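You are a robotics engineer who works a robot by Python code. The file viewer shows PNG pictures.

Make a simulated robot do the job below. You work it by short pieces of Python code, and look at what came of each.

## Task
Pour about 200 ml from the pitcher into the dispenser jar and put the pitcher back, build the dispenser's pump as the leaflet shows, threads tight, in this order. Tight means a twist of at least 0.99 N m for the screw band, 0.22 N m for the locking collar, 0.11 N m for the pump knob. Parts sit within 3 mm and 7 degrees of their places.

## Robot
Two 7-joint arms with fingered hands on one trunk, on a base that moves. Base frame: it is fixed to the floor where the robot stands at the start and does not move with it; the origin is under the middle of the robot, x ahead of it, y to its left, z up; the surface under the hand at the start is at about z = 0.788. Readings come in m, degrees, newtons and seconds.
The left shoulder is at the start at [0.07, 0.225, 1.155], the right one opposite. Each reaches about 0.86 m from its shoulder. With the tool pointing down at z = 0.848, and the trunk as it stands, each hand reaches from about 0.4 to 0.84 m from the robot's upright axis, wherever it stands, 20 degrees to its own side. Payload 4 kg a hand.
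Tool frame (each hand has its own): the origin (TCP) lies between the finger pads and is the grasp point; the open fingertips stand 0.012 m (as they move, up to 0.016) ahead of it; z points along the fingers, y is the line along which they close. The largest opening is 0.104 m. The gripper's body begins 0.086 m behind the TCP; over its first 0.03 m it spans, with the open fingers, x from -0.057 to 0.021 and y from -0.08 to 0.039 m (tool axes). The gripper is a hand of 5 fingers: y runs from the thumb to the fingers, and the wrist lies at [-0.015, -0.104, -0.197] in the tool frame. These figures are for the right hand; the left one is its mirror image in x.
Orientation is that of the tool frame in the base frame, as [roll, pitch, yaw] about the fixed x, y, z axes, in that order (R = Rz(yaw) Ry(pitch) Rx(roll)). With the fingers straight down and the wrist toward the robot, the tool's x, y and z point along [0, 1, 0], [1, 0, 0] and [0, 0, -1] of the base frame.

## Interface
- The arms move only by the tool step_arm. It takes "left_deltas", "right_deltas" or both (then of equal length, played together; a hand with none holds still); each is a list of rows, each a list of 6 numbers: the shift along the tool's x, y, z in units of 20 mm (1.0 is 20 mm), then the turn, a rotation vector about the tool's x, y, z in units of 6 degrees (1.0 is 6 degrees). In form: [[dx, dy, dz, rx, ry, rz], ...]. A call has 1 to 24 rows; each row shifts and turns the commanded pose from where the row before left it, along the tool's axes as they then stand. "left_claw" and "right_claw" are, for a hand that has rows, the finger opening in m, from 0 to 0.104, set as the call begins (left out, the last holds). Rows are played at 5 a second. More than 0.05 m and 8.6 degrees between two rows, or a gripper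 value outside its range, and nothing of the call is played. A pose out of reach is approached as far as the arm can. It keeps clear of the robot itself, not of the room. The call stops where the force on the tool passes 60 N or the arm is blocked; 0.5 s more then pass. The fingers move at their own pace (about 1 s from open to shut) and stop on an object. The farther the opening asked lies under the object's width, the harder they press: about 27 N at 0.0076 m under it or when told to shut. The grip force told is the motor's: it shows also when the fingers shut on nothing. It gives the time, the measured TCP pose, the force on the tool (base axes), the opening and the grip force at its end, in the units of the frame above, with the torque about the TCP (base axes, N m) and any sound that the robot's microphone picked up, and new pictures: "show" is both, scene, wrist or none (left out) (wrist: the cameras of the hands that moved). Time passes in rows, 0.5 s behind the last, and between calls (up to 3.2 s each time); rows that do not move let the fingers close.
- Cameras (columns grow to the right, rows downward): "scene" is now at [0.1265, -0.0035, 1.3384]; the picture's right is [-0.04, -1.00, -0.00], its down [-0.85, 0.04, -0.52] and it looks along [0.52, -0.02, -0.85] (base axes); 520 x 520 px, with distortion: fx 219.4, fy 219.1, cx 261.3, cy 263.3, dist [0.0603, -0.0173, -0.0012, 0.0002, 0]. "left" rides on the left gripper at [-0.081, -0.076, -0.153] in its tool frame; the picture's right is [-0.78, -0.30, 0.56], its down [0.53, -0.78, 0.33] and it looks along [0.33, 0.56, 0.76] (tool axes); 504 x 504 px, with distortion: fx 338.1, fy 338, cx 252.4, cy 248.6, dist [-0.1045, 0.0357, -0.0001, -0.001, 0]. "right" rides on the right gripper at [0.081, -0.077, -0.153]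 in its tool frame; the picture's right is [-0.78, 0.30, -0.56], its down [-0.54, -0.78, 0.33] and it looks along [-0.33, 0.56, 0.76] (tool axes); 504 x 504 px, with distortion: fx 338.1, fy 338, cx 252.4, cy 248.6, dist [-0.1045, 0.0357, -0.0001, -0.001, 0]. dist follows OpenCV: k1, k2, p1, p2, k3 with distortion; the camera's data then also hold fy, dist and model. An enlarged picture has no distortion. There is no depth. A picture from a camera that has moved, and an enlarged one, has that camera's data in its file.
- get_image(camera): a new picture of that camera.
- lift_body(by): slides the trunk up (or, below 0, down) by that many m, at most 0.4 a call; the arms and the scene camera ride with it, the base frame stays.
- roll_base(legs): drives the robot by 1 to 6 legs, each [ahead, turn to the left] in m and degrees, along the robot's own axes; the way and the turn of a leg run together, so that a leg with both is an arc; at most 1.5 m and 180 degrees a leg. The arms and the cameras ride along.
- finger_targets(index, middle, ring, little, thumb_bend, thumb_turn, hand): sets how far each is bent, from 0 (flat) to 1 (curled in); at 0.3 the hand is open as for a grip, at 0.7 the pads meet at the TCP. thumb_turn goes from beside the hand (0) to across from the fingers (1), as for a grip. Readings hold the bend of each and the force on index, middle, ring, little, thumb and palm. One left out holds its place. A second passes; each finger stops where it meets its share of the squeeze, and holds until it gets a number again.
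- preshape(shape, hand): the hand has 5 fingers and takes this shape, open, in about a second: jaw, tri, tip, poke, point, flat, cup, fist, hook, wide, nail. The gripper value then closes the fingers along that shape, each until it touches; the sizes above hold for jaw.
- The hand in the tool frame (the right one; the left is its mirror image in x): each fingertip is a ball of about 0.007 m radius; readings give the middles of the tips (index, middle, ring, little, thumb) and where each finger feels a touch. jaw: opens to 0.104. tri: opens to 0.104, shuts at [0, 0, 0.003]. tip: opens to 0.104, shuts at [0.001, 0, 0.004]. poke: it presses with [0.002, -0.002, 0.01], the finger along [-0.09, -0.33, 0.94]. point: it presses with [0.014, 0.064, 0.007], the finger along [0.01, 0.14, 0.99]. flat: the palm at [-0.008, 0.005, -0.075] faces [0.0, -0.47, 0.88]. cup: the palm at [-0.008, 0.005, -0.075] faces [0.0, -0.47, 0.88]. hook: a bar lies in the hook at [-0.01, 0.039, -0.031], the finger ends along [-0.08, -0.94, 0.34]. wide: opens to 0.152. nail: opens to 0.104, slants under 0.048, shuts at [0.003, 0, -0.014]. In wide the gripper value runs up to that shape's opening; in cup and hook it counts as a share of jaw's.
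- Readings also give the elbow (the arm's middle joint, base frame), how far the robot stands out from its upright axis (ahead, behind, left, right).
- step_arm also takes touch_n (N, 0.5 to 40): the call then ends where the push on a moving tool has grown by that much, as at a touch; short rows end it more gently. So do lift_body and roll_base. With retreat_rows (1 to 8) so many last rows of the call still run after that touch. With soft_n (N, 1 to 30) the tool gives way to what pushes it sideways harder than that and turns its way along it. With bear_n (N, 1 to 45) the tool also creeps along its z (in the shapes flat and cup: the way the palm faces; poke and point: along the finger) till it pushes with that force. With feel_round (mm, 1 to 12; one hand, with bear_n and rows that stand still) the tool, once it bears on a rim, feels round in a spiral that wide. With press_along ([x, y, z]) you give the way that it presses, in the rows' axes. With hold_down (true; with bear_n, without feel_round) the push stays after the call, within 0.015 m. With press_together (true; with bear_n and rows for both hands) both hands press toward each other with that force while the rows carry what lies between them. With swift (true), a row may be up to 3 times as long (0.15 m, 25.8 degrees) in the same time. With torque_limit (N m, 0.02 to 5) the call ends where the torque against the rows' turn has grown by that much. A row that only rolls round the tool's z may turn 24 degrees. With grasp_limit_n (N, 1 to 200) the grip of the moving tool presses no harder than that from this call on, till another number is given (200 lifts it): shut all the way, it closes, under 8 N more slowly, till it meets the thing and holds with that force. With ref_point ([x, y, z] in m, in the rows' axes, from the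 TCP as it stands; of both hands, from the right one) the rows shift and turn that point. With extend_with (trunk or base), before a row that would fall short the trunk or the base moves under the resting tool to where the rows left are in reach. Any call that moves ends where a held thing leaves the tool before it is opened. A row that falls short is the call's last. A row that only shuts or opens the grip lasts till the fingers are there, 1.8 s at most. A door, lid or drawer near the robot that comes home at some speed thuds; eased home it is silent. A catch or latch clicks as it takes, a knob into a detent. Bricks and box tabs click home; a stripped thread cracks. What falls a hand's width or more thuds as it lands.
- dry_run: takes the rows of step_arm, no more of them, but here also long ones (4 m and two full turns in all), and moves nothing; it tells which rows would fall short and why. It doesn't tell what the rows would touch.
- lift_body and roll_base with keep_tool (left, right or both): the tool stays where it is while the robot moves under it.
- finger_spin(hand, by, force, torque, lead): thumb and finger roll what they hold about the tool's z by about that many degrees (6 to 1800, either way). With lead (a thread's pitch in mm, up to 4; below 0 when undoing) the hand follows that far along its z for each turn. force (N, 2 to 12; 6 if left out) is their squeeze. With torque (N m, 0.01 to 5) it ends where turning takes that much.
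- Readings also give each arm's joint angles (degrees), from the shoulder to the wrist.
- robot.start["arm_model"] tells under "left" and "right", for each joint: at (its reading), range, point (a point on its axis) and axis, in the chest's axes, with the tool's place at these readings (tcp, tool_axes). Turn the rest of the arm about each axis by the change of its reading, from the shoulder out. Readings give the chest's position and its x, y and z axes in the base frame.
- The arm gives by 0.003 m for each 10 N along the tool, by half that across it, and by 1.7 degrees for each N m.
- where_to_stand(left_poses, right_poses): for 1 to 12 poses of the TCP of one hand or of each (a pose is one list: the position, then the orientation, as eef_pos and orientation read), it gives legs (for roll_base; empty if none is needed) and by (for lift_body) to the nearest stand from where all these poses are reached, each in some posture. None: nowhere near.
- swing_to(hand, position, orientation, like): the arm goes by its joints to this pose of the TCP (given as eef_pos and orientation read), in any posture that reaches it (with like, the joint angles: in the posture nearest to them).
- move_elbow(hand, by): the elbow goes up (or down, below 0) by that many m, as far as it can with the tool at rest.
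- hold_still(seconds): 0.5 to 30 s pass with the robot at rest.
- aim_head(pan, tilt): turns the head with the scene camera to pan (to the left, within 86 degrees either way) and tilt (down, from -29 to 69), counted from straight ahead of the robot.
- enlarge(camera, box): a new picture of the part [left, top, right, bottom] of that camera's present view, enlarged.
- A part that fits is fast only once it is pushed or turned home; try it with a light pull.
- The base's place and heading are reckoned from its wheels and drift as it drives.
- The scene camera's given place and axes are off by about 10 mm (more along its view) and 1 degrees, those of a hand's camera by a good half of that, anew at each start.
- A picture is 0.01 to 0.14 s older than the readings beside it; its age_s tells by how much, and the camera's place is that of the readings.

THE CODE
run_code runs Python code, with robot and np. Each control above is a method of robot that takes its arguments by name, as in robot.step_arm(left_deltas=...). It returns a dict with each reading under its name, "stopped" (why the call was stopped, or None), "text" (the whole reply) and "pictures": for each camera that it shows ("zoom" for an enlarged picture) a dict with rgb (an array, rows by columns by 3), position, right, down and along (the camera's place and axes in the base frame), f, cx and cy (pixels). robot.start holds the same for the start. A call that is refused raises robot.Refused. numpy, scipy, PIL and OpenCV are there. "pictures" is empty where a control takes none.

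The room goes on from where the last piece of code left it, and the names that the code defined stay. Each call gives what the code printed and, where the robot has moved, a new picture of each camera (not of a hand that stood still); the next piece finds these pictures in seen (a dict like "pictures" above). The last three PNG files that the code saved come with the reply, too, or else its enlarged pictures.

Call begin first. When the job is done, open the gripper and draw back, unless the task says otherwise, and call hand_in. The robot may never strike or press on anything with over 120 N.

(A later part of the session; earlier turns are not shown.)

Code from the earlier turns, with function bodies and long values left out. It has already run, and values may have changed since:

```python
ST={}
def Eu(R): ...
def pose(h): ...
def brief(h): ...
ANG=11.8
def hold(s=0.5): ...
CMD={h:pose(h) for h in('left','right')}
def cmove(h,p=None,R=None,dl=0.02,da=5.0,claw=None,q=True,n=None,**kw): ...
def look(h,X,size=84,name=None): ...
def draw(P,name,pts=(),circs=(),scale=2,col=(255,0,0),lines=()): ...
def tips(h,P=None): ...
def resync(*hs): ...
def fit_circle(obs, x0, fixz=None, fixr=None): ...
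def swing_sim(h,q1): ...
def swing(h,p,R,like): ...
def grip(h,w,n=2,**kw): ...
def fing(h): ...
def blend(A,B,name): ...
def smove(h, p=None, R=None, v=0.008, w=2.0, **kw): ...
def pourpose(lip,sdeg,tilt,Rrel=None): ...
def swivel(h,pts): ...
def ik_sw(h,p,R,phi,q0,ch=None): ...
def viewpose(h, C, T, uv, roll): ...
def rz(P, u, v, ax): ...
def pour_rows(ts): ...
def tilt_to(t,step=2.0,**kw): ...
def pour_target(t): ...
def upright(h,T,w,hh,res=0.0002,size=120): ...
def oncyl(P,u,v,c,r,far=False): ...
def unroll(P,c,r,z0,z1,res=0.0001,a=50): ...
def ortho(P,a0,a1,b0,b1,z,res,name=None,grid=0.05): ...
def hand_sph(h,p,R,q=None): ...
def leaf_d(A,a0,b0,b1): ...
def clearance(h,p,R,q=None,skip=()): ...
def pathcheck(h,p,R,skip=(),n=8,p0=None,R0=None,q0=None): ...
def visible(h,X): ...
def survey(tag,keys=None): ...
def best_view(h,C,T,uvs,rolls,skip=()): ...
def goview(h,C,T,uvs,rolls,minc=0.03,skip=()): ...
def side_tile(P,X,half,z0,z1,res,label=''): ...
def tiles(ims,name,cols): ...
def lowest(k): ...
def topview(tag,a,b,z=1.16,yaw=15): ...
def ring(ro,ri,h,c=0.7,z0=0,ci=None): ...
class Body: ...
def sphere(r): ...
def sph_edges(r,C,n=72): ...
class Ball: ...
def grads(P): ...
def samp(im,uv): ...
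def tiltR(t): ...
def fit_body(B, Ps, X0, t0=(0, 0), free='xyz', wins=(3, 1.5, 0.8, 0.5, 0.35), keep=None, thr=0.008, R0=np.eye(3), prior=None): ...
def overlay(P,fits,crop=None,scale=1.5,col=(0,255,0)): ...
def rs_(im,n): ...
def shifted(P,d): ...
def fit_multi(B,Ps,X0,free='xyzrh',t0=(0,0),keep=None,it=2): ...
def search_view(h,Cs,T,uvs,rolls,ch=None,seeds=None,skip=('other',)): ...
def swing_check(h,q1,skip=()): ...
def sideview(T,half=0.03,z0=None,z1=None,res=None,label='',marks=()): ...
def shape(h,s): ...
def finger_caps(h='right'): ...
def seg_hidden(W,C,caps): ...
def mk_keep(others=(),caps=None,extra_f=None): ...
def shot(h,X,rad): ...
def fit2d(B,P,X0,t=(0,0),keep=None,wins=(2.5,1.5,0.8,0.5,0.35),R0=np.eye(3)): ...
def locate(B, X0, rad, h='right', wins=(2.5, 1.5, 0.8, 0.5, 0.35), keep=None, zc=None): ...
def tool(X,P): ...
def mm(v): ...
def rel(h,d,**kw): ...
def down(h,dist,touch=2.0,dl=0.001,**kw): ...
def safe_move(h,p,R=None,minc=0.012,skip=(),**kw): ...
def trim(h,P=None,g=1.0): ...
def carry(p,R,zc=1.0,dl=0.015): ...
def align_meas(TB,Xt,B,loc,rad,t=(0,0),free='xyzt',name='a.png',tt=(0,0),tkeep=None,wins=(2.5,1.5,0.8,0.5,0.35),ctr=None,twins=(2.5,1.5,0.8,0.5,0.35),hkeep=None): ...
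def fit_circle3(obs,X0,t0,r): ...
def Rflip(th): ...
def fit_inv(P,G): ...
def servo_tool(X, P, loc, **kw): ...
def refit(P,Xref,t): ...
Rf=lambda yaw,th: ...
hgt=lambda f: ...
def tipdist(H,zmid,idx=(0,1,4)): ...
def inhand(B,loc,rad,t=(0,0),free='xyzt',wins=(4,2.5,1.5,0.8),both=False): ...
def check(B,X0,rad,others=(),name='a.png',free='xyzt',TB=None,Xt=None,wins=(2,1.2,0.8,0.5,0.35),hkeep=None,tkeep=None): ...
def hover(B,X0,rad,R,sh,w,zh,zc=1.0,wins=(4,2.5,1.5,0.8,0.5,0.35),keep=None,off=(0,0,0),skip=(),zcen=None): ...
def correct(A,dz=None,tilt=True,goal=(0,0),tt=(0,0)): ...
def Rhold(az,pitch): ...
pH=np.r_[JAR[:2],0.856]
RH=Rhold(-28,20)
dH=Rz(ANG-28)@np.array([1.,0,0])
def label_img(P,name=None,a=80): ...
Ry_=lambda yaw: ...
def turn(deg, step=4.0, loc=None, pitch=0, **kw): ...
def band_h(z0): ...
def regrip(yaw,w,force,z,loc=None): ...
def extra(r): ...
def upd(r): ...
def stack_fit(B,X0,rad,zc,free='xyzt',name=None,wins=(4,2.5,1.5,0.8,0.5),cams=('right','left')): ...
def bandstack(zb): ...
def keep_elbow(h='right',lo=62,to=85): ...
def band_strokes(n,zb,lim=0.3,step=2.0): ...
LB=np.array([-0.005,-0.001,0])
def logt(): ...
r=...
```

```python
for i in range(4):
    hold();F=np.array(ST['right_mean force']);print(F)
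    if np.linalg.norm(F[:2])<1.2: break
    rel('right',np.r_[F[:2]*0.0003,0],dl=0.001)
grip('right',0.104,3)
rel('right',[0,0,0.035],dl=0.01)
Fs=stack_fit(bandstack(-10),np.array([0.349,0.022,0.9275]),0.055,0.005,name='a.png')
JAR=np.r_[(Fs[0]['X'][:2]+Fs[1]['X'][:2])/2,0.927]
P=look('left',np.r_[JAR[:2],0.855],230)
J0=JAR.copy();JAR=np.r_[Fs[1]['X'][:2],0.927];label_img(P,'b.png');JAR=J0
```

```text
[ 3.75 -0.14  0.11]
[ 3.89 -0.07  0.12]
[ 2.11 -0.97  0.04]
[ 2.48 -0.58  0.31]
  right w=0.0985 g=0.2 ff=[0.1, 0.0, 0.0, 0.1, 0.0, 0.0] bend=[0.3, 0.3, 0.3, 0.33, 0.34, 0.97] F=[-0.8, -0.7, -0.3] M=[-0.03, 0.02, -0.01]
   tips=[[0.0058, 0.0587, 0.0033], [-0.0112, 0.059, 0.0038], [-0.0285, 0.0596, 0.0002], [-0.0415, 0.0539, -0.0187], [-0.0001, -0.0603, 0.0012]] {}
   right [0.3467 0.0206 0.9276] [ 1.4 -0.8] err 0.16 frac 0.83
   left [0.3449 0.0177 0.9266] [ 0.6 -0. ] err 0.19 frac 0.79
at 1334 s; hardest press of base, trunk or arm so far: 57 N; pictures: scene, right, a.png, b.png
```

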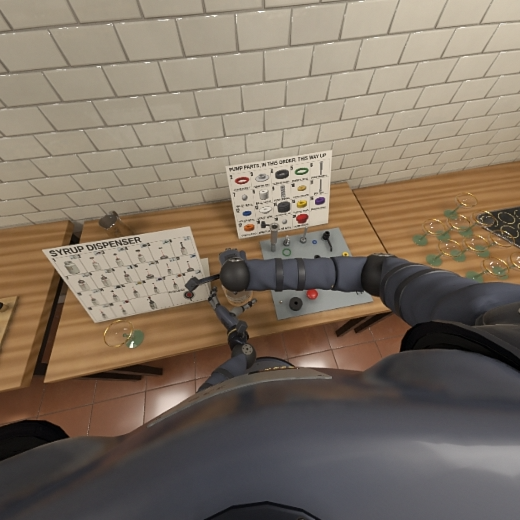

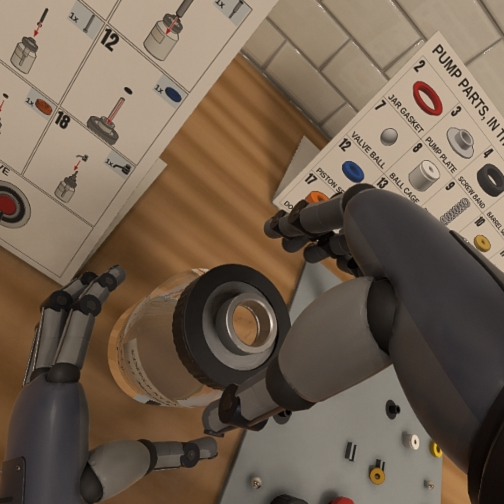

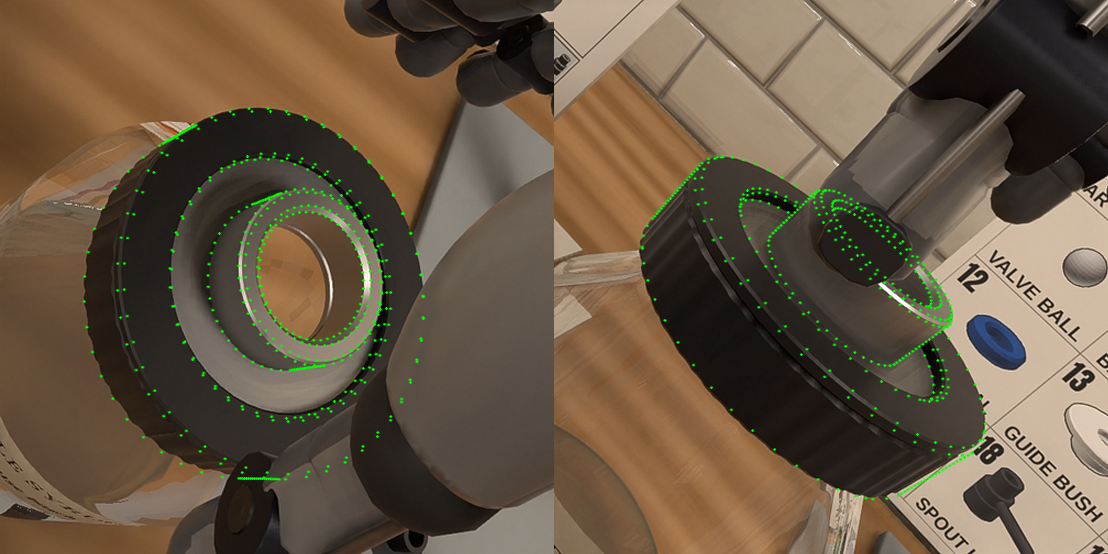

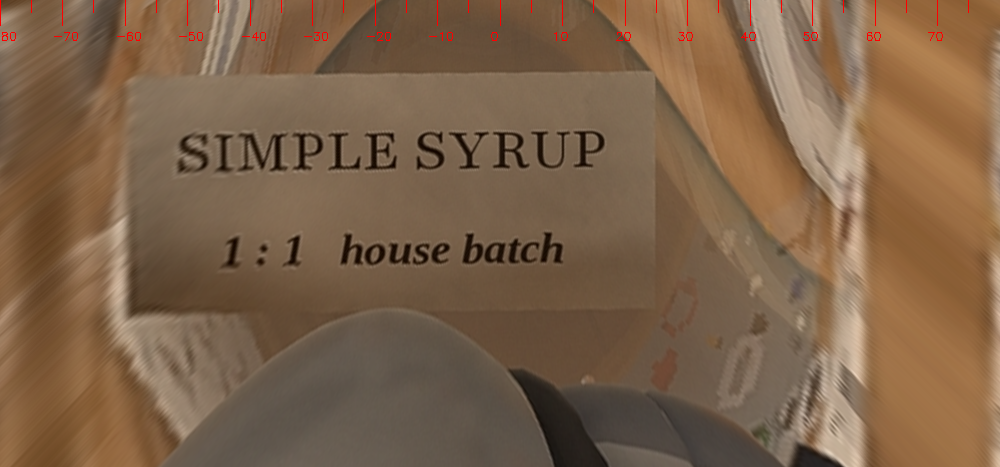

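```python
AX=np.array([0.3463,0.0200,0])
cmove('right',np.r_[AX[:2],0.965]-Ry_(8)@LB,Ry_(8),dl=0.005,da=4);keep_elbow()
down('right',0.035,touch=3,dl=0.003)
grip('right',0.0,5,grasp_limit_n=200);hold();print(ST['right_mean force'],ST['right_moment'])
rel('right',[0,0,0.005],dl=0.001);hold();print('lift',ST['right_mean force'],ST['right_moment']);fing('right')
```

```text
elbow up 0.094 [] 86
  down: hit=False z=0.9290 F=[0.1, -1.4, 0.4] ff=[0.0, 0.0, 0.0, 0.0, 0.0, 0.0]
  right w=0.0747 g=26.7 ff=[12.4, 7.7, 2.8, 0.1, 25.1, 0.0] bend=[0.41, 0.39, 0.44, 0.44, 0.45, 0.99] F=[-1.8, 0.1, 0.3] M=[0.04, -0.04, 0.08]
   tips=[[0.007, 0.0452, 0.004], [-0.0112, 0.0469, 0.0042], [-0.0287, 0.0419, 0.0], [-0.0429, 0.0428, -0.0127], [0.0003, -0.0428, 0.0029]] {'right_touch': [[0.005, 0.0405, 0.0037], [-0.011, 0.0416, 0.0033], [-0.0253, 0.0365, 0.0001], None, [-0.0001, -0.0377, 0.0031]]}
[-1.68, -0.21, -0.05] [-0.01, 0.02, 0.08]
lift [0.28, -0.01, -10.06] [0.01, 0.02, -0.02]
  right w=0.0723 g=27.3 ff=[14.2, 7.7, 3.5, 0.1, 25.3, 0.0] bend=[0.4, 0.39, 0.44, 0.44, 0.46, 0.98] F=[-0.1, 0.0, -9.9] M=[0.01, 0.02, -0.02]
   tips=[[0.0059, 0.0444, 0.0039], [-0.0112, 0.0469, 0.0042], [-0.0281, 0.0414, -0.0003], [-0.0429, 0.0428, -0.0127], [0.0019, -0.0426, 0.0031]] {'right_touch': [[0.0043, 0.0419, 0.0039], [-0.0112, 0.0418, 0.004], [-0.0258, 0.0372, -0.0001], None, [0.0014, -0.0377, 0.0027]]}
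at 1344 s; hardest press of base, trunk or arm so far: 57 N; pictures: scene, right
```

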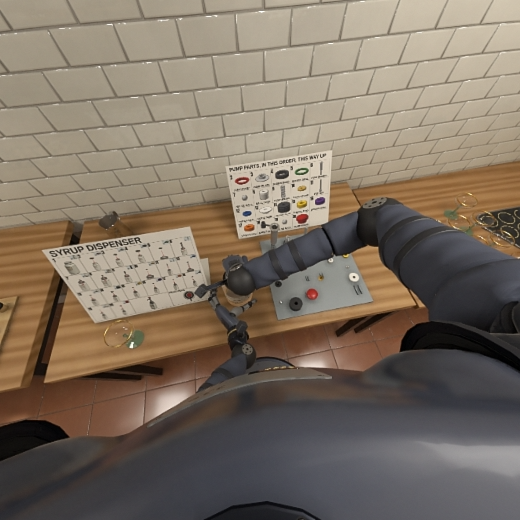

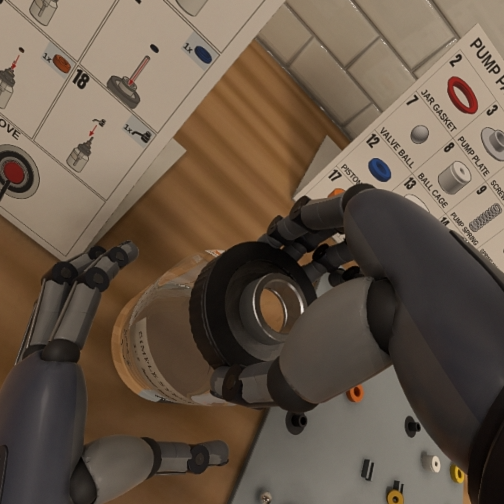

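```python
rel('right',[0,0,0.001],dl=0.001)
a,r=turn(-26,step=2,loc=LB)
AX=np.array([0.3385,0.0250,0])
p,R=CMD['right'];cmove('right',np.r_[AX[:2]-(R@LB)[:2],p[2]],R,dl=0.001)
hold();print(ST['right_mean force'],ST['right_moment'])
for i in range(10):
    rel('right',[0,0,-0.001],dl=0.0005);hold();f=ST['right_mean force'];print(pose('right')[0][2],f,ST['right_moment'])
    if f[2]>-0.5: break
print(pH,dH,RH,Eu(RH),pose('left'))
```

```text
turned -25.9 z=0.9328 F=[0.0, -0.9, -10.3] M=[0.01, 0.06, 0.02] Ml=[0.03, -0.02, 0.03] ff=[12.5, 7.6, 3.4, 0.0, 23.3, 0.0]
[-0.25, 0.1, -9.96] [0.03, 0.06, 0.0]
0.9343 [0.18, -0.28, -10.19] [0.01, 0.05, -0.01]
0.9333 [0.05, 0.07, -10.48] [0.01, 0.05, -0.02]
0.9337 [-0.06, 0.02, -10.62] [0.0, 0.08, -0.01]
0.9321 [-0.79, -0.11, -8.96] [-0.02, 0.06, 0.03]
0.9317 [-0.67, 0.72, -6.32] [0.01, 0.01, -0.03]
0.9318 [-0.42, 1.2, -5.64] [0.03, 0.0, -0.02]
0.9313 [-1.3, 1.16, -3.61] [-0.02, 0.04, -0.02]
0.9309 [-1.53, 1.5, -1.77] [-0.06, 0.02, 0.0]
0.9305 [-2.85, 1.43, 0.52] [-0.05, 0.03, -0.04]
[0.3365 0.0255 0.856 ] [ 0.9603 -0.279   0.    ] [[-0.3284  0.279   0.9024]
 [ 0.0954  0.9603 -0.2622]
 [-0.9397  0.     -0.342 ]] [-180.    70.   163.8] (array([0.3211, 0.0285, 0.8554]), array([[-0.3227,  0.304 ,  0.8963],
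       [ 0.103 ,  0.9527, -0.2861],
       [-0.9409,  0.    , -0.3387]]))
at 1361 s; hardest press of base, trunk or arm so far: 57 N; pictures: scene, right
```

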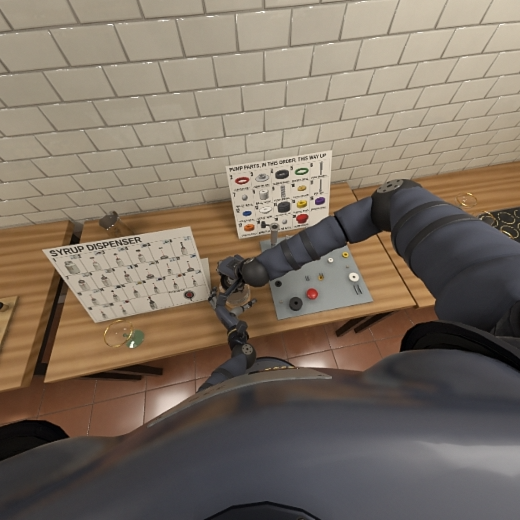

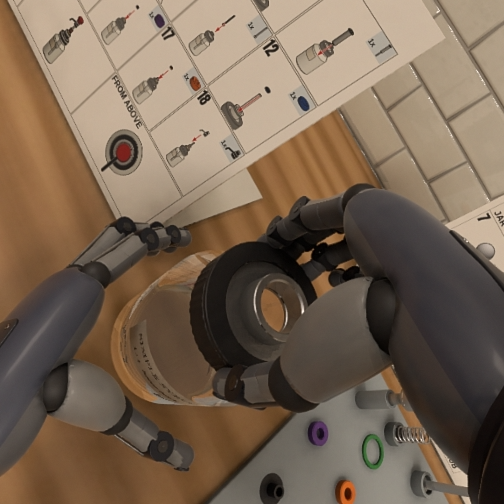

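```python
grip('right',0.104,3)
rel('right',[0,0,0.035],dl=0.01)
Fs=stack_fit(bandstack(-10),np.array([0.3385,0.025,0.9275]),0.055,0.005,name='a.png')
AX=np.r_[Fs[0]['X'][:2],0];JL=np.r_[Fs[1]['X'][:2],0.927]
P=look('left',np.r_[JL[:2],0.855],230)
JAR=JL.copy();label_img(P,'b.png');JAR=np.r_[AX[:2],0.927]
resync('left')
cmove('left',np.r_[JL[:2],0.856]-0.004*dH,RH,dl=0.002,da=1,touch_n=3);hold();brief('left')
```

```text
right w=0.1017 g=0.1 ff=[0.0, 0.0, 0.0, 0.0, 0.1, 0.1] bend=[0.31, 0.3, 0.3, 0.3, 0.3, 0.97] F=[-0.2, 0.4, -0.4] M=[0.0, 0.03, -0.03]
   tips=[[0.0069, 0.0586, 0.0028], [-0.0111, 0.059, 0.0039], [-0.0283, 0.0589, -0.0002], [-0.0419, 0.0569, -0.019], [0.0006, -0.059, 0.0024]] {}
   right [0.3366 0.0282 0.928 ] [1.6 0. ] err 0.16 frac 0.85
   left [0.3335 0.0267 0.9275] [ 0.2 -0.1] err 0.14 frac 0.80
left: t=1367.5 p=[0.3379 0.0287 0.8574] o=[179.4, 70.3, 164.2] F=[0.2, -0.6, 0.3] M=[-0.04, 0.02, -0.01] w=0.1345 g=0.0 ff=[0.1, 0.0, 0.0, 0.0, 0.0, 0.1] q=[-5.9, -0.9, -44.8, 62.0, -97.6, -55.8, -164.5] el=[-0.0787, 0.1243, 1.0883]
at 1367 s; hardest press of base, trunk or arm so far: 57 N; pictures: scene, right, left, a.png, b.png
```

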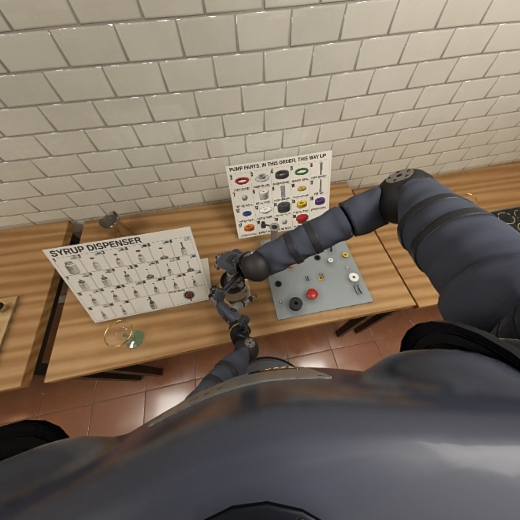

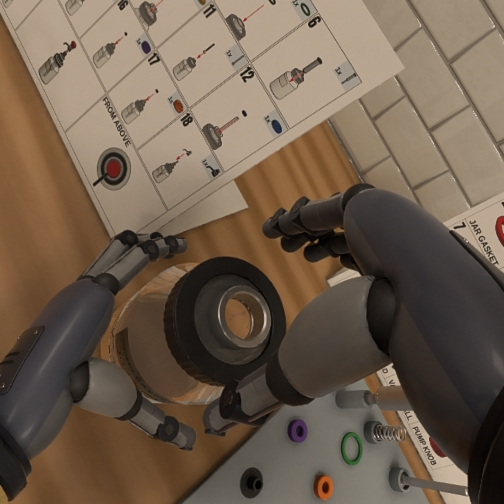

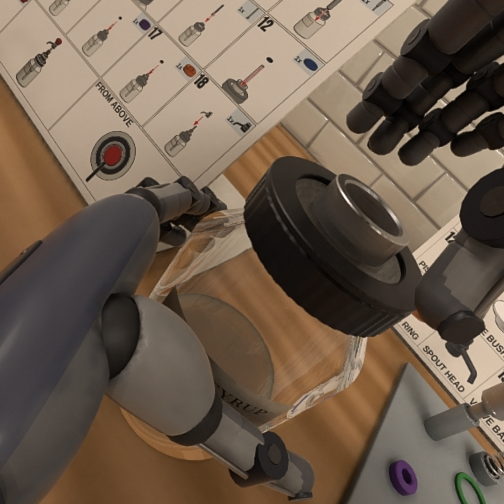

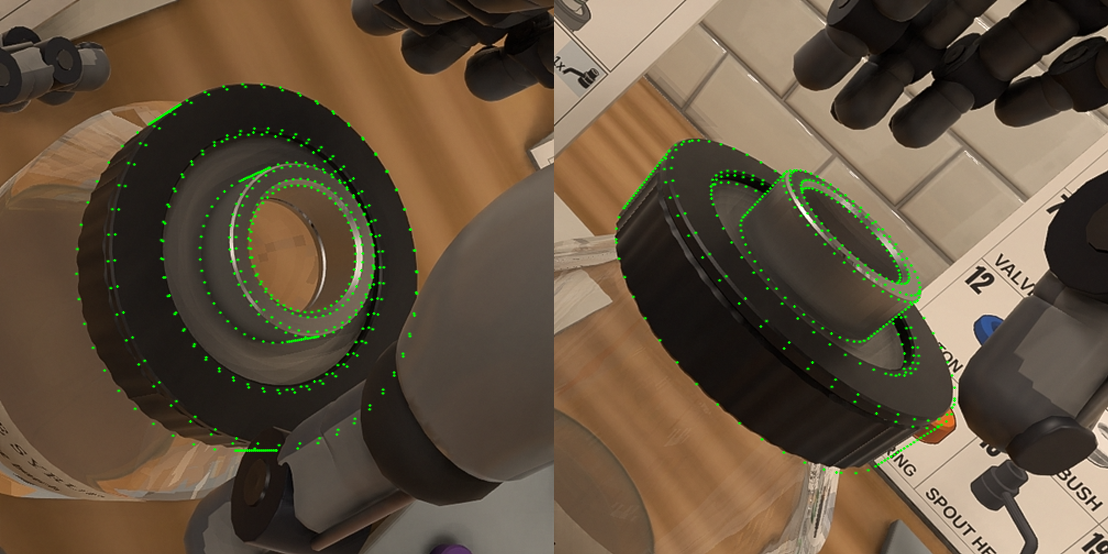

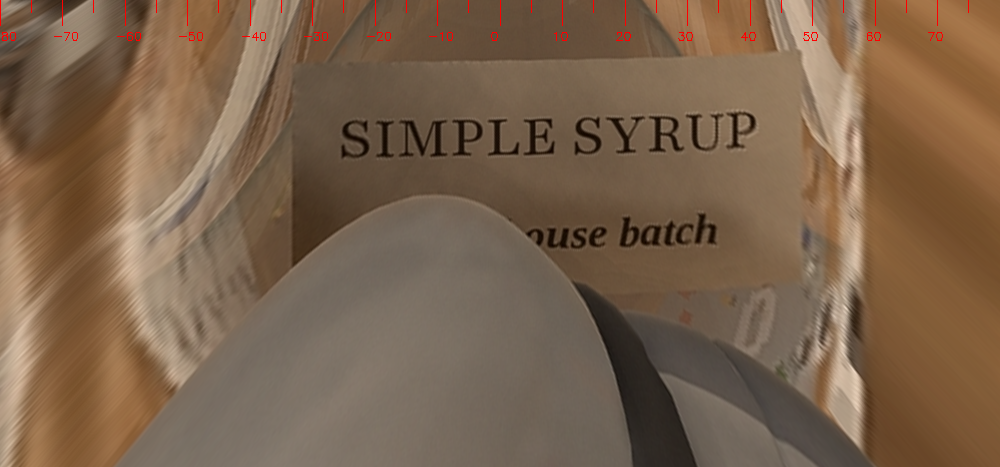

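```python
resync('left')
cmove('left',np.r_[JL[:2],0.856]-0.002*dH,RH,dl=0.002,da=1);hold();brief('left')
AX=np.array([0.3360,0.0280,0])
cmove('right',np.r_[AX[:2],0.965]-Ry_(45)@LB,Ry_(45),dl=0.005,da=4);keep_elbow()
down('right',0.034,touch=3,dl=0.003)
grip('right',0.0,5,grasp_limit_n=200);hold();print(ST['right_mean force'],ST['right_moment'])
grip('left',0.0,6,grasp_limit_n=200);hold();fing('left');brief('left');brief('right')
```

```text
left: t=1369.2 p=[0.3321 0.0288 0.8551] o=[-179.9, 69.8, 164.3] F=[-0.3, 0.3, 0.2] M=[0.01, 0.01, 0.0] w=0.1345 g=0.0 ff=[0.0, 0.1, 0.0, 0.0, 0.0, 0.0] q=[-6.7, -0.4, -45.0, 63.0, -97.4, -55.4, -165.1] el=[-0.0833, 0.1284, 1.0892]
  down: hit=False z=0.9314 F=[0.1, -0.2, 0.2] ff=[0.0, 0.1, 0.1, 0.0, 0.0, 0.0]
  right w=0.0707 g=27.2 ff=[13.7, 7.9, 3.4, 0.1, 26.5, 0.1] bend=[0.42, 0.4, 0.44, 0.46, 0.46, 0.99] F=[-1.3, -0.6, 0.5] M=[-0.09, 0.05, 0.04]
   tips=[[0.0058, 0.0438, 0.0038], [-0.0113, 0.0467, 0.004], [-0.0279, 0.0408, 0.0], [-0.042, 0.0399, -0.0119], [0.0012, -0.0433, 0.0031]] {'right_touch': [[0.0048, 0.0397, 0.0037], [-0.0099, 0.0424, 0.0039], [-0.0247, 0.0369, 0.0004], None, [-0.0006, -0.0378, 0.0029]]}
[-1.97, -0.26, 0.17] [-0.05, 0.04, 0.03]
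  left w=0.0993 g=26.7 ff=[16.9, 6.9, 4.5, 0.0, 30.0, 0.0] bend=[0.31, 0.3, 0.32, 0.34, 0.3, 0.97] F=[-2.1, -1.6, 0.4] M=[0.07, -0.04, 0.01]
   tips=[[-0.0054, 0.0603, 0.0016], [0.0112, 0.0588, 0.0036], [0.0271, 0.0575, 0.0002], [0.0433, 0.0529, -0.0174], [-0.0003, -0.0528, 0.0029]] {'left_touch': [[-0.0071, 0.0538, -0.0094], [0.0098, 0.0535, 0.0043], [0.0264, 0.0535, 0.0026], None, [-0.0014, -0.0477, -0.001]]}
  left w=0.0993 g=27.2 ff=[16.8, 7.0, 4.5, 0.0, 30.0, 0.1] bend=[0.31, 0.3, 0.32, 0.34, 0.3, 0.97] F=[-1.7, -1.6, -0.4] M=[0.07, -0.02, -0.02]
   tips=[[-0.0054, 0.0603, 0.0016], [0.0112, 0.0588, 0.0036], [0.0271, 0.0575, 0.0002], [0.0433, 0.0529, -0.0174], [-0.0003, -0.0528, 0.0029]] {'left_touch': [[-0.0068, 0.0538, -0.0091], [0.0091, 0.0546, 0.0034], [0.0265, 0.0536, 0.0014], None, [-0.001, -0.048, -0.0016]]}
left: t=1380.0 p=[0.33   0.026  0.8567] o=[179.7, 69.7, 164.0] F=[-1.7, -1.6, -0.4] M=[0.07, -0.02, -0.02] w=0.0993 g=27.2 ff=[16.8, 7.0, 4.5, 0.0, 30.0, 0.1] q=[-6.8, -0.4, -45.0, 63.1, -97.5, -55.5, -165.2] el=[-0.0883, 0.129, 1.0884]
right: t=1380.0 p=[0.331  0.031  0.9317] o=[178.9, -0.2, 146.3] F=[-0.1, -0.3, -0.9] M=[-0.1, 0.09, -0.07] w=0.0707 g=27.0 ff=[13.7, 9.0, 4.4, 0.0, 26.7, 0.0] q=[68.1, 20.5, -119.0, 98.9, 15.9, -40.9, 77.3] el=[0.3309, -0.3284, 1.2902]
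at 1380 s; hardest press of base, trunk or arm so far: 57 N; pictures: scene, right, left
```

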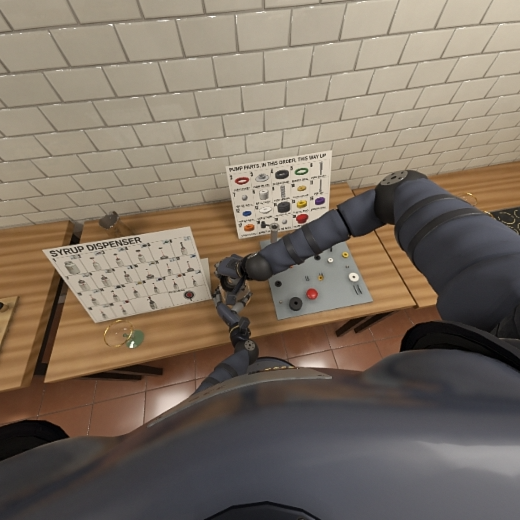

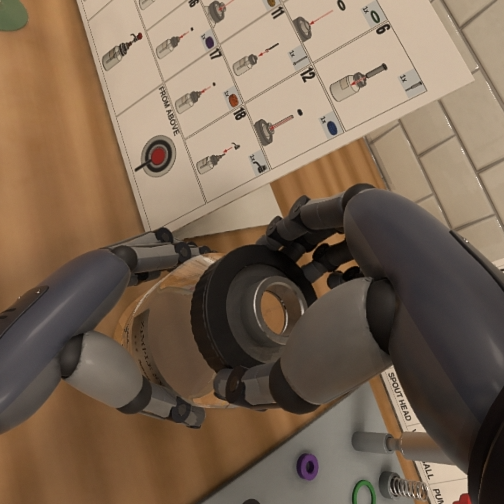

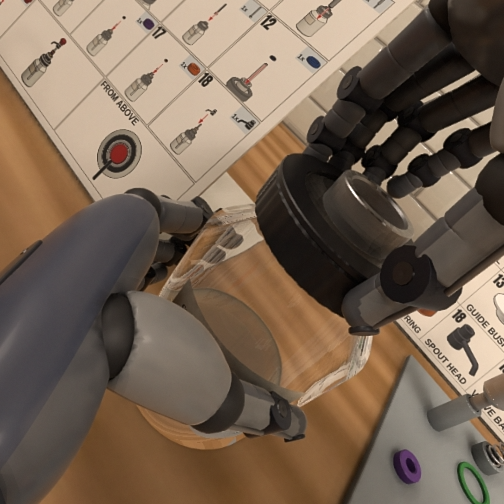

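```python
for i in range(8):
    rel('right',[0,0,-0.001],dl=0.0005);f=ST['right_wrist_force']
    if f[2]>11: break
hold();print(pose('right')[0],ST['right_mean force'],ST['left_mean force']);fing('right')
pk=0
for i in range(16):
    m=ST['right_moment'][2]
    a,r=turn(3 if m<0.9 else 2,step=1.0,loc=LB);logt();m=ST['right_moment'][2]
    if m>1.22 or r['stopped'] or m<pk-0.12 or np.linalg.norm(ST['right_wrist_force'][:2])>7: break
    pk=max(pk,m)
hold(1.0);logt();print({k:v for k,v in ST.items() if 'mean' in k or 'sound' in k})
```

```text
[0.3306 0.0318 0.9297] [-0.14, -2.09, 13.13] [-1.26, -0.59, 0.29]
  right w=0.0701 g=27.3 ff=[12.8, 8.5, 4.2, 0.1, 26.8, 0.0] bend=[0.42, 0.4, 0.44, 0.46, 0.46, 1.0] F=[-0.1, -1.7, 12.7] M=[-0.16, 0.06, -0.12]
   tips=[[0.006, 0.0422, 0.0044], [-0.0113, 0.0467, 0.004], [-0.0279, 0.0408, 0.0], [-0.042, 0.0399, -0.0119], [-0.0015, -0.0424, 0.0031]] {'right_touch': [[0.0057, 0.0392, 0.0039], [-0.0098, 0.0411, 0.0031], [-0.0242, 0.0367, 0.0], None, [-0.0006, -0.0389, 0.0032]]}
  turned 2.4 z=0.9292 F=[-1.5, -1.2, 7.5] M=[0.11, -0.12, 0.1] Ml=[0.04, 0.02, -0.08] ff=[1.5, 0.9, 0.4, 0.0, 3.0, 0.1]
   yaw 41.9 Mr [0.11, -0.12, 0.1] Ml [0.04, 0.02, -0.08] Fr [-1.5, -1.2, 7.5] ffr [1.5, 0.9, 0.4, 0.0, 3.0, 0.1] thumb [-0.0015, -0.0424, 0.0031] idx [0.0086, 0.0432, 0.0041] Lth [-0.0005, -0.0534, 0.0026] Lo [-179.7, 69.8, 164.5]
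  turned 2.6 z=0.9283 F=[-0.7, -0.7, 4.9] M=[0.18, -0.29, 0.2] Ml=[0.02, -0.01, -0.19] ff=[0.1, 0.0, 0.0, 0.0, 0.1, 0.0]
   yaw 39.3 Mr [0.18, -0.29, 0.2] Ml [0.02, -0.01, -0.19] Fr [-0.7, -0.7, 4.9] ffr [0.1, 0.0, 0.0, 0.0, 0.1, 0.0] thumb [-0.0018, -0.0404, 0.0037] idx [0.0091, 0.0418, 0.0038] Lth [0.0011, -0.0532, 0.003] Lo [179.9, 69.8, 163.9]
  turned 2.9 z=0.9270 F=[-2.8, -1.7, 4.1] M=[0.15, -0.22, 0.28] Ml=[0.05, 0.06, -0.25] ff=[0.0, 0.1, 0.0, 0.0, 0.0, 0.0]
   yaw 36.4 Mr [0.15, -0.22, 0.28] Ml [0.05, 0.06, -0.25] Fr [-2.8, -1.7, 4.1] ffr [0.0, 0.1, 0.0, 0.0, 0.0, 0.0] thumb [-0.0048, -0.0391, 0.0026] idx [0.0098, 0.0443, 0.0041] Lth [0.0011, -0.0532, 0.003] Lo [179.9, 69.8, 163.8]
  turned 3.1 z=0.9265 F=[-3.6, -3.6, 4.3] M=[0.15, -0.16, 0.19] Ml=[0.0, -0.02, -0.29] ff=[0.0, 0.0, 0.0, 0.0, 0.6, 0.1]
   yaw 33.3 Mr [0.15, -0.16, 0.19] Ml [0.0, -0.02, -0.29] Fr [-3.6, -3.6, 4.3] ffr [0.0, 0.0, 0.0, 0.0, 0.6, 0.1] thumb [-0.0068, -0.0371, 0.002] idx [0.0115, 0.0453, 0.0042] Lth [0.0011, -0.0532, 0.003] Lo [179.8, 69.9, 163.6]
  turned 2.8 z=0.9247 F=[-2.5, -3.0, 0.4] M=[0.15, 0.11, 0.54] Ml=[0.03, 0.06, -0.44] ff=[0.1, 0.0, 0.1, 0.0, 0.1, 0.0]
   yaw 30.5 Mr [0.15, 0.11, 0.54] Ml [0.03, 0.06, -0.44] Fr [-2.5, -3.0, 0.4] ffr [0.1, 0.0, 0.1, 0.0, 0.1, 0.0] thumb [-0.008, -0.0358, 0.0037] idx [0.011, 0.0458, 0.0036] Lth [0.0011, -0.0532, 0.003] Lo [179.8, 69.9, 163.4]
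  turned 2.8 z=0.9249 F=[-1.9, -1.4, -0.5] M=[0.28, 0.14, 0.66] Ml=[-0.05, 0.0, -0.57] ff=[0.1, 0.0, 0.0, 0.0, 0.1, 0.1]
   yaw 27.7 Mr [0.28, 0.14, 0.66] Ml [-0.05, 0.0, -0.57] Fr [-1.9, -1.4, -0.5] ffr [0.1, 0.0, 0.0, 0.0, 0.1, 0.1] thumb [-0.0102, -0.0364, 0.0029] idx [0.0106, 0.0456, 0.0036] Lth [0.0011, -0.0532, 0.003] Lo [-179.9, 69.9, 163.6]
  turned 2.8 z=0.9257 F=[-4.7, -0.9, 0.4] M=[0.03, -0.1, 0.71] Ml=[0.03, -0.03, -0.54] ff=[0.0, 0.0, 0.0, 0.1, 0.0, 0.0]
   yaw 24.9 Mr [0.03, -0.1, 0.71] Ml [0.03, -0.03, -0.54] Fr [-4.7, -0.9, 0.4] ffr [0.0, 0.0, 0.0, 0.1, 0.0, 0.0] thumb [-0.013, -0.0358, 0.0028] idx [0.012, 0.0449, 0.0045] Lth [0.0, -0.0527, 0.003] Lo [179.8, 70.1, 163.1]
  turned 3.3 z=0.9264 F=[-7.3, 2.6, 3.0] M=[-0.03, 0.01, 0.33] Ml=[0.19, -0.09, -0.27] ff=[0.1, 0.1, 0.0, 0.0, 0.1, 0.0]
   yaw 21.6 Mr [-0.03, 0.01, 0.33] Ml [0.19, -0.09, -0.27] Fr [-7.3, 2.6, 3.0] ffr [0.1, 0.1, 0.0, 0.0, 0.1, 0.0] thumb [-0.003, -0.0314, 0.003] idx [0.0106, 0.0438, 0.0043] Lth [0.0, -0.0527, 0.003] Lo [179.3, 70.1, 163.0]
   yaw 21.6 Mr [-0.11, 0.01, 0.33] Ml [0.13, -0.05, -0.34] Fr [-7.9, 1.5, 4.1] ffr [0.1, 0.1, 0.1, 0.0, 0.0, 0.0] thumb [-0.0042, -0.0327, 0.0034] idx [0.0113, 0.0448, 0.0038] Lth [0.0, -0.0527, 0.003] Lo [179.3, 70.1, 163.0]
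{'left_mean force': [5.77, -0.7, -0.05], 'right_mean force': [-6.82, 2.44, 4.15]}
at 1393 s; hardest press of base, trunk or arm so far: 57 N; pictures: scene, right, left
```

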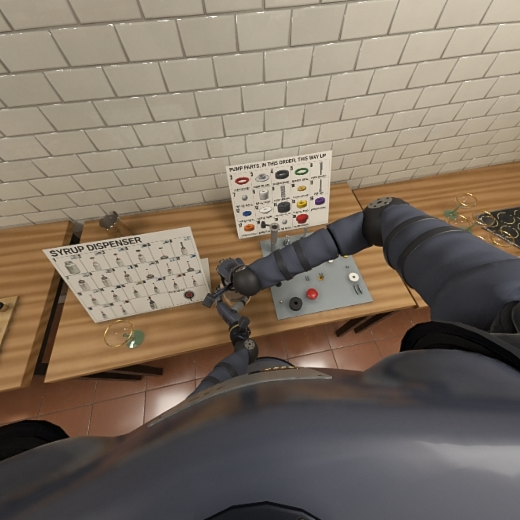

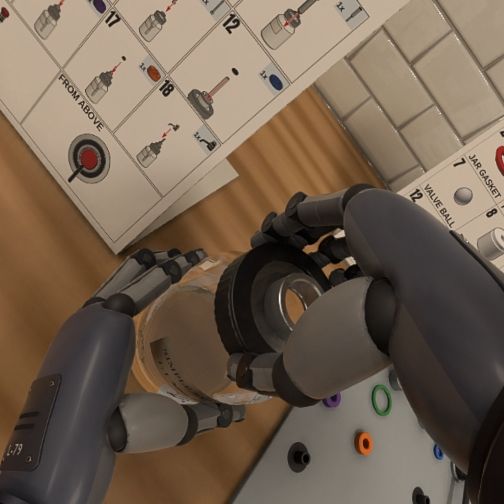

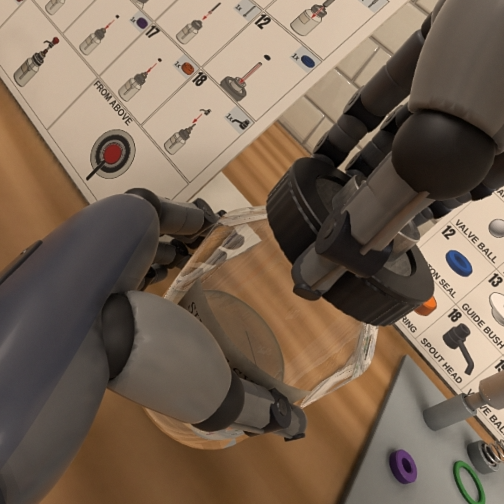

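```python
brief('right');fing('right');brief('left');fing('left');print(CMD['right'][0],Eu(CMD['right'][1]))
print(tips('right'))
Pr=shot('right',np.r_[AX[:2],0.928],0.07);Pl=shot('left',np.r_[AX[:2],0.928],0.07)
cs=[(np.r_[AX[:2],0.936],0.041),(np.r_[AX[:2],0.917],0.041),(np.r_[AX[:2],0.947],0.019)]
cl=[(np.r_[JL[:2],0.936],0.041),(np.r_[JL[:2],0.917],0.041),(np.r_[JL[:2],0.947],0.019)]
tiles([draw(Pr,None,tips('right'),cs,scale=1.4),draw(Pl,None,tips('right'),cl,scale=1.4)],'a.png',2)
```

```text
right: t=1393.0 p=[0.3303 0.0355 0.9268] o=[178.7, -0.6, 123.4] F=[-7.9, 1.5, 4.1] M=[-0.11, 0.01, 0.33] w=0.0582 g=27.1 ff=[0.1, 0.1, 0.1, 0.0, 0.0, 0.0] q=[59.5, 17.8, -111.2, 99.0, 11.8, -62.0, 91.5] el=[0.3117, -0.3146, 1.25]
  right w=0.0582 g=27.1 ff=[0.1, 0.1, 0.1, 0.0, 0.0, 0.0] bend=[0.41, 0.34, 0.35, 0.45, 0.55, 1.0] F=[-7.9, 1.5, 4.1] M=[-0.11, 0.01, 0.33]
   tips=[[0.0113, 0.0448, 0.0038], [-0.0101, 0.054, 0.0047], [-0.0298, 0.0534, 0.0006], [-0.0424, 0.043, -0.0122], [-0.0042, -0.0327, 0.0034]] {}
left: t=1393.0 p=[0.3328 0.0265 0.8564] o=[179.3, 70.1, 163.0] F=[6.5, -0.2, 0.3] M=[0.13, -0.05, -0.34] w=0.0998 g=26.9 ff=[13.4, 8.8, 3.3, 0.0, 24.3, 0.1] q=[-6.4, -0.3, -45.2, 62.9, -97.7, -55.2, -165.0] el=[-0.0837, 0.1301, 1.0887]
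  left w=0.0998 g=26.9 ff=[13.4, 8.8, 3.3, 0.0, 24.3, 0.1] bend=[0.31, 0.3, 0.33, 0.34, 0.3, 0.98] F=[6.5, -0.2, 0.3] M=[0.13, -0.05, -0.34]
   tips=[[-0.0059, 0.0591, 0.0015], [0.0107, 0.0579, 0.0058], [0.0277, 0.0559, 0.0009], [0.0433, 0.0529, -0.0174], [0.0, -0.0527, 0.003]] {'left_touch': [[-0.0073, 0.0546, -0.0031], [0.0114, 0.054, 0.0049], [0.0274, 0.0522, 0.0034], None, [-0.0013, -0.0478, 0.0036]]}
[0.3341 0.0327 0.925 ] [178.8   0.  122.8]
[[0.3615 0.0697 0.9241]
 [0.381  0.0569 0.9232]
 [0.3913 0.04   0.9271]
 [0.3894 0.0235 0.9395]
 [0.3054 0.0141 0.9226]]
at 1393 s; hardest press of base, trunk or arm so far: 57 N; pictures: a.png
```

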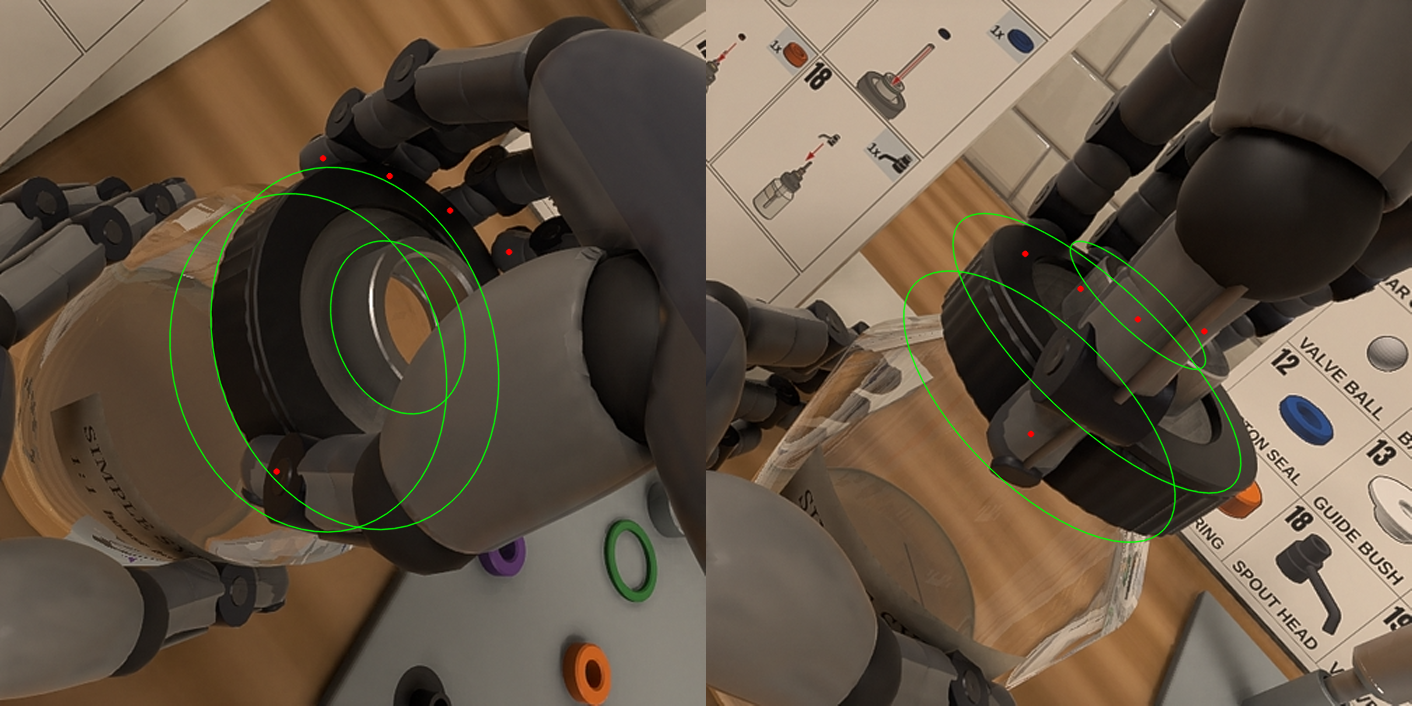

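```python
grip('right',0.104,4);hold();fing('left');brief('left');brief('right')
resync('right')
rel('right',[0,0,0.04],dl=0.004,touch_n=5)
Fs=stack_fit(bandstack(-10),np.array([0.343,0.022,0.9275]),0.055,0.005,name='a.png',wins=(6,4,2.5,1.5,0.8,0.5))
```

```text
right w=0.0958 g=0.0 ff=[0.0, 0.1, 0.0, 0.1, 0.1, 0.1] bend=[0.3, 0.3, 0.3, 0.3, 0.34, 0.96] F=[-0.3, 0.2, -0.7] M=[-0.03, 0.03, -0.01]
   tips=[[0.0068, 0.0591, 0.0034], [-0.0107, 0.0595, 0.0041], [-0.027, 0.0592, -0.0005], [-0.0426, 0.0563, -0.0189], [-0.0003, -0.0582, 0.0008]] {}
  left w=0.0999 g=27.1 ff=[12.9, 8.1, 2.4, 0.0, 24.6, 0.0] bend=[0.31, 0.3, 0.33, 0.34, 0.3, 0.98] F=[2.2, -1.6, 0.2] M=[0.1, -0.07, -0.1]
   tips=[[-0.0059, 0.0591, 0.0015], [0.01, 0.0585, 0.0048], [0.0275, 0.0561, 0.0008], [0.0433, 0.0529, -0.0174], [0.0, -0.0527, 0.003]] {'left_touch': [[-0.007, 0.054, -0.0029], [0.0102, 0.054, 0.0051], [0.0267, 0.0506, 0.0032], None, [-0.0002, -0.048, 0.0035]]}
left: t=1396.9 p=[0.3329 0.0268 0.8562] o=[179.7, 69.9, 163.7] F=[2.2, -1.6, 0.2] M=[0.1, -0.07, -0.1] w=0.0999 g=27.1 ff=[12.9, 8.1, 2.4, 0.0, 24.6, 0.0] q=[-6.6, -0.3, -45.1, 63.0, -97.6, -55.3, -165.0] el=[-0.0845, 0.13, 1.0878]
right: t=1396.9 p=[0.3274 0.0375 0.9264] o=[178.6, -0.6, 124.3] F=[-0.2, 0.3, 0.6] M=[-0.01, -0.03, 0.01] w=0.0966 g=0.0 ff=[0.1, 0.1, 0.0, 0.1, 0.0, 0.1] q=[59.5, 17.8, -111.4, 99.4, 11.5, -61.7, 91.0] el=[0.312, -0.3116, 1.248]
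   right [0.3423 0.0256 0.9289] [ 1.8 -0.4] err 0.17 frac 0.79
   left [0.3427 0.0249 0.9262] [0.5 0.2] err 0.22 frac 0.78
at 1402 s; hardest press of base, trunk or arm so far: 57 N; pictures: scene, right, a.png
```

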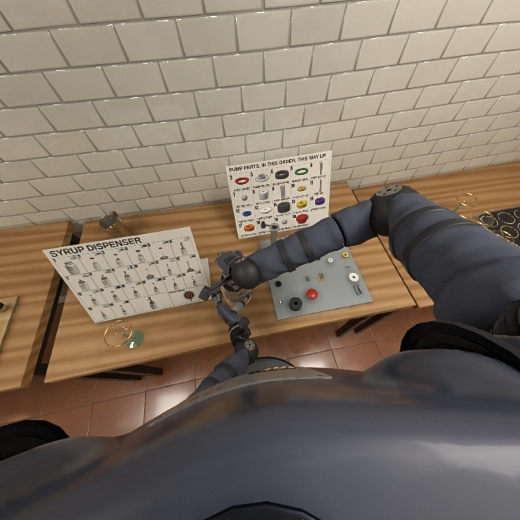

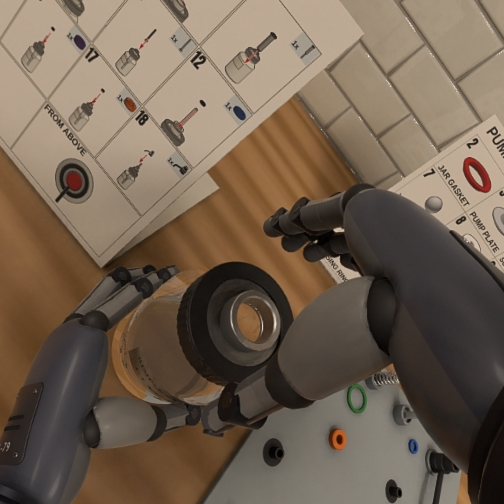

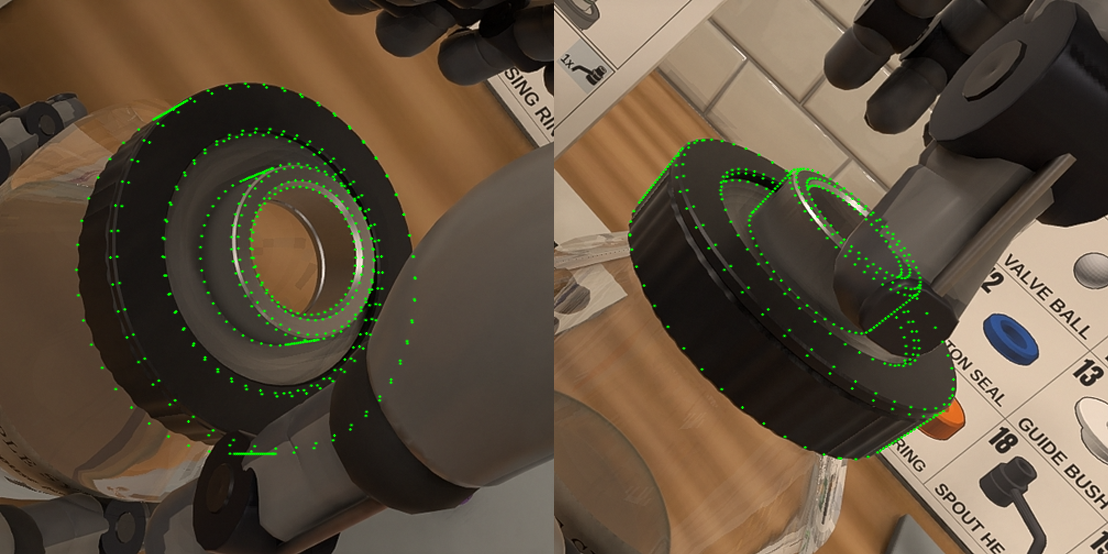

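```python
hold();print(pose('right')[0],CMD['right'][0],pose('left')[0],CMD['left'][0])
grip('left',0.13,3);hold();print(pose('left')[0])
resync('left');rel('left',-0.012*dH,dl=0.003);hold();print(pose('left')[0],CMD['left'][0])
resync('right')
cmove('right',np.r_[0.3423,0.0256,0.967]-Ry_(40)@LB,Ry_(40),dl=0.005,da=4);hold();print(pose('right')[0],CMD['right'][0])
Fs=stack_fit(bandstack(-10),np.array([0.3423,0.0255,0.9275]),0.055,0.005,name='a.png')
AX=np.r_[Fs[0]['X'][:2],0];JL=np.r_[Fs[1]['X'][:2],0.927]
P=look('left',np.r_[JL[:2],0.855],230)
JAR=JL.copy();label_img(P,'b.png');JAR=np.r_[AX[:2],0.927]
```

```text
[0.3338 0.0328 0.964 ] [0.3274 0.0375 0.9664] [0.3327 0.0269 0.8563] [0.3316 0.0272 0.856 ]
  left w=0.1292 g=0.0 ff=[0.1, 0.0, 0.0, 0.1, 0.0, 0.0] bend=[0.23, 0.23, 0.22, 0.14, 0.0, 1.0] F=[-0.6, -0.7, -0.5] M=[-0.02, 0.0, 0.04]
   tips=[[-0.0055, 0.0713, -0.0047], [0.0102, 0.0721, -0.0046], [0.0283, 0.0725, -0.0076], [0.044, 0.0686, -0.0278], [-0.0001, -0.0715, -0.0062]] {}
[0.3309 0.0272 0.8555]
[0.3207 0.03   0.8549] [0.3194 0.0305 0.8555]
[0.3396 0.0291 0.9674] [0.339  0.0295 0.967 ]
   right [0.3437 0.0252 0.9278] [ 2.4 -0.5] err 0.17 frac 0.82
   left [0.3425 0.0238 0.9255] [ 0.2 -0.2] err 0.23 frac 0.76
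at 1415 s; hardest press of base, trunk or arm so far: 57 N; pictures: scene, right, left, a.png, b.png
```

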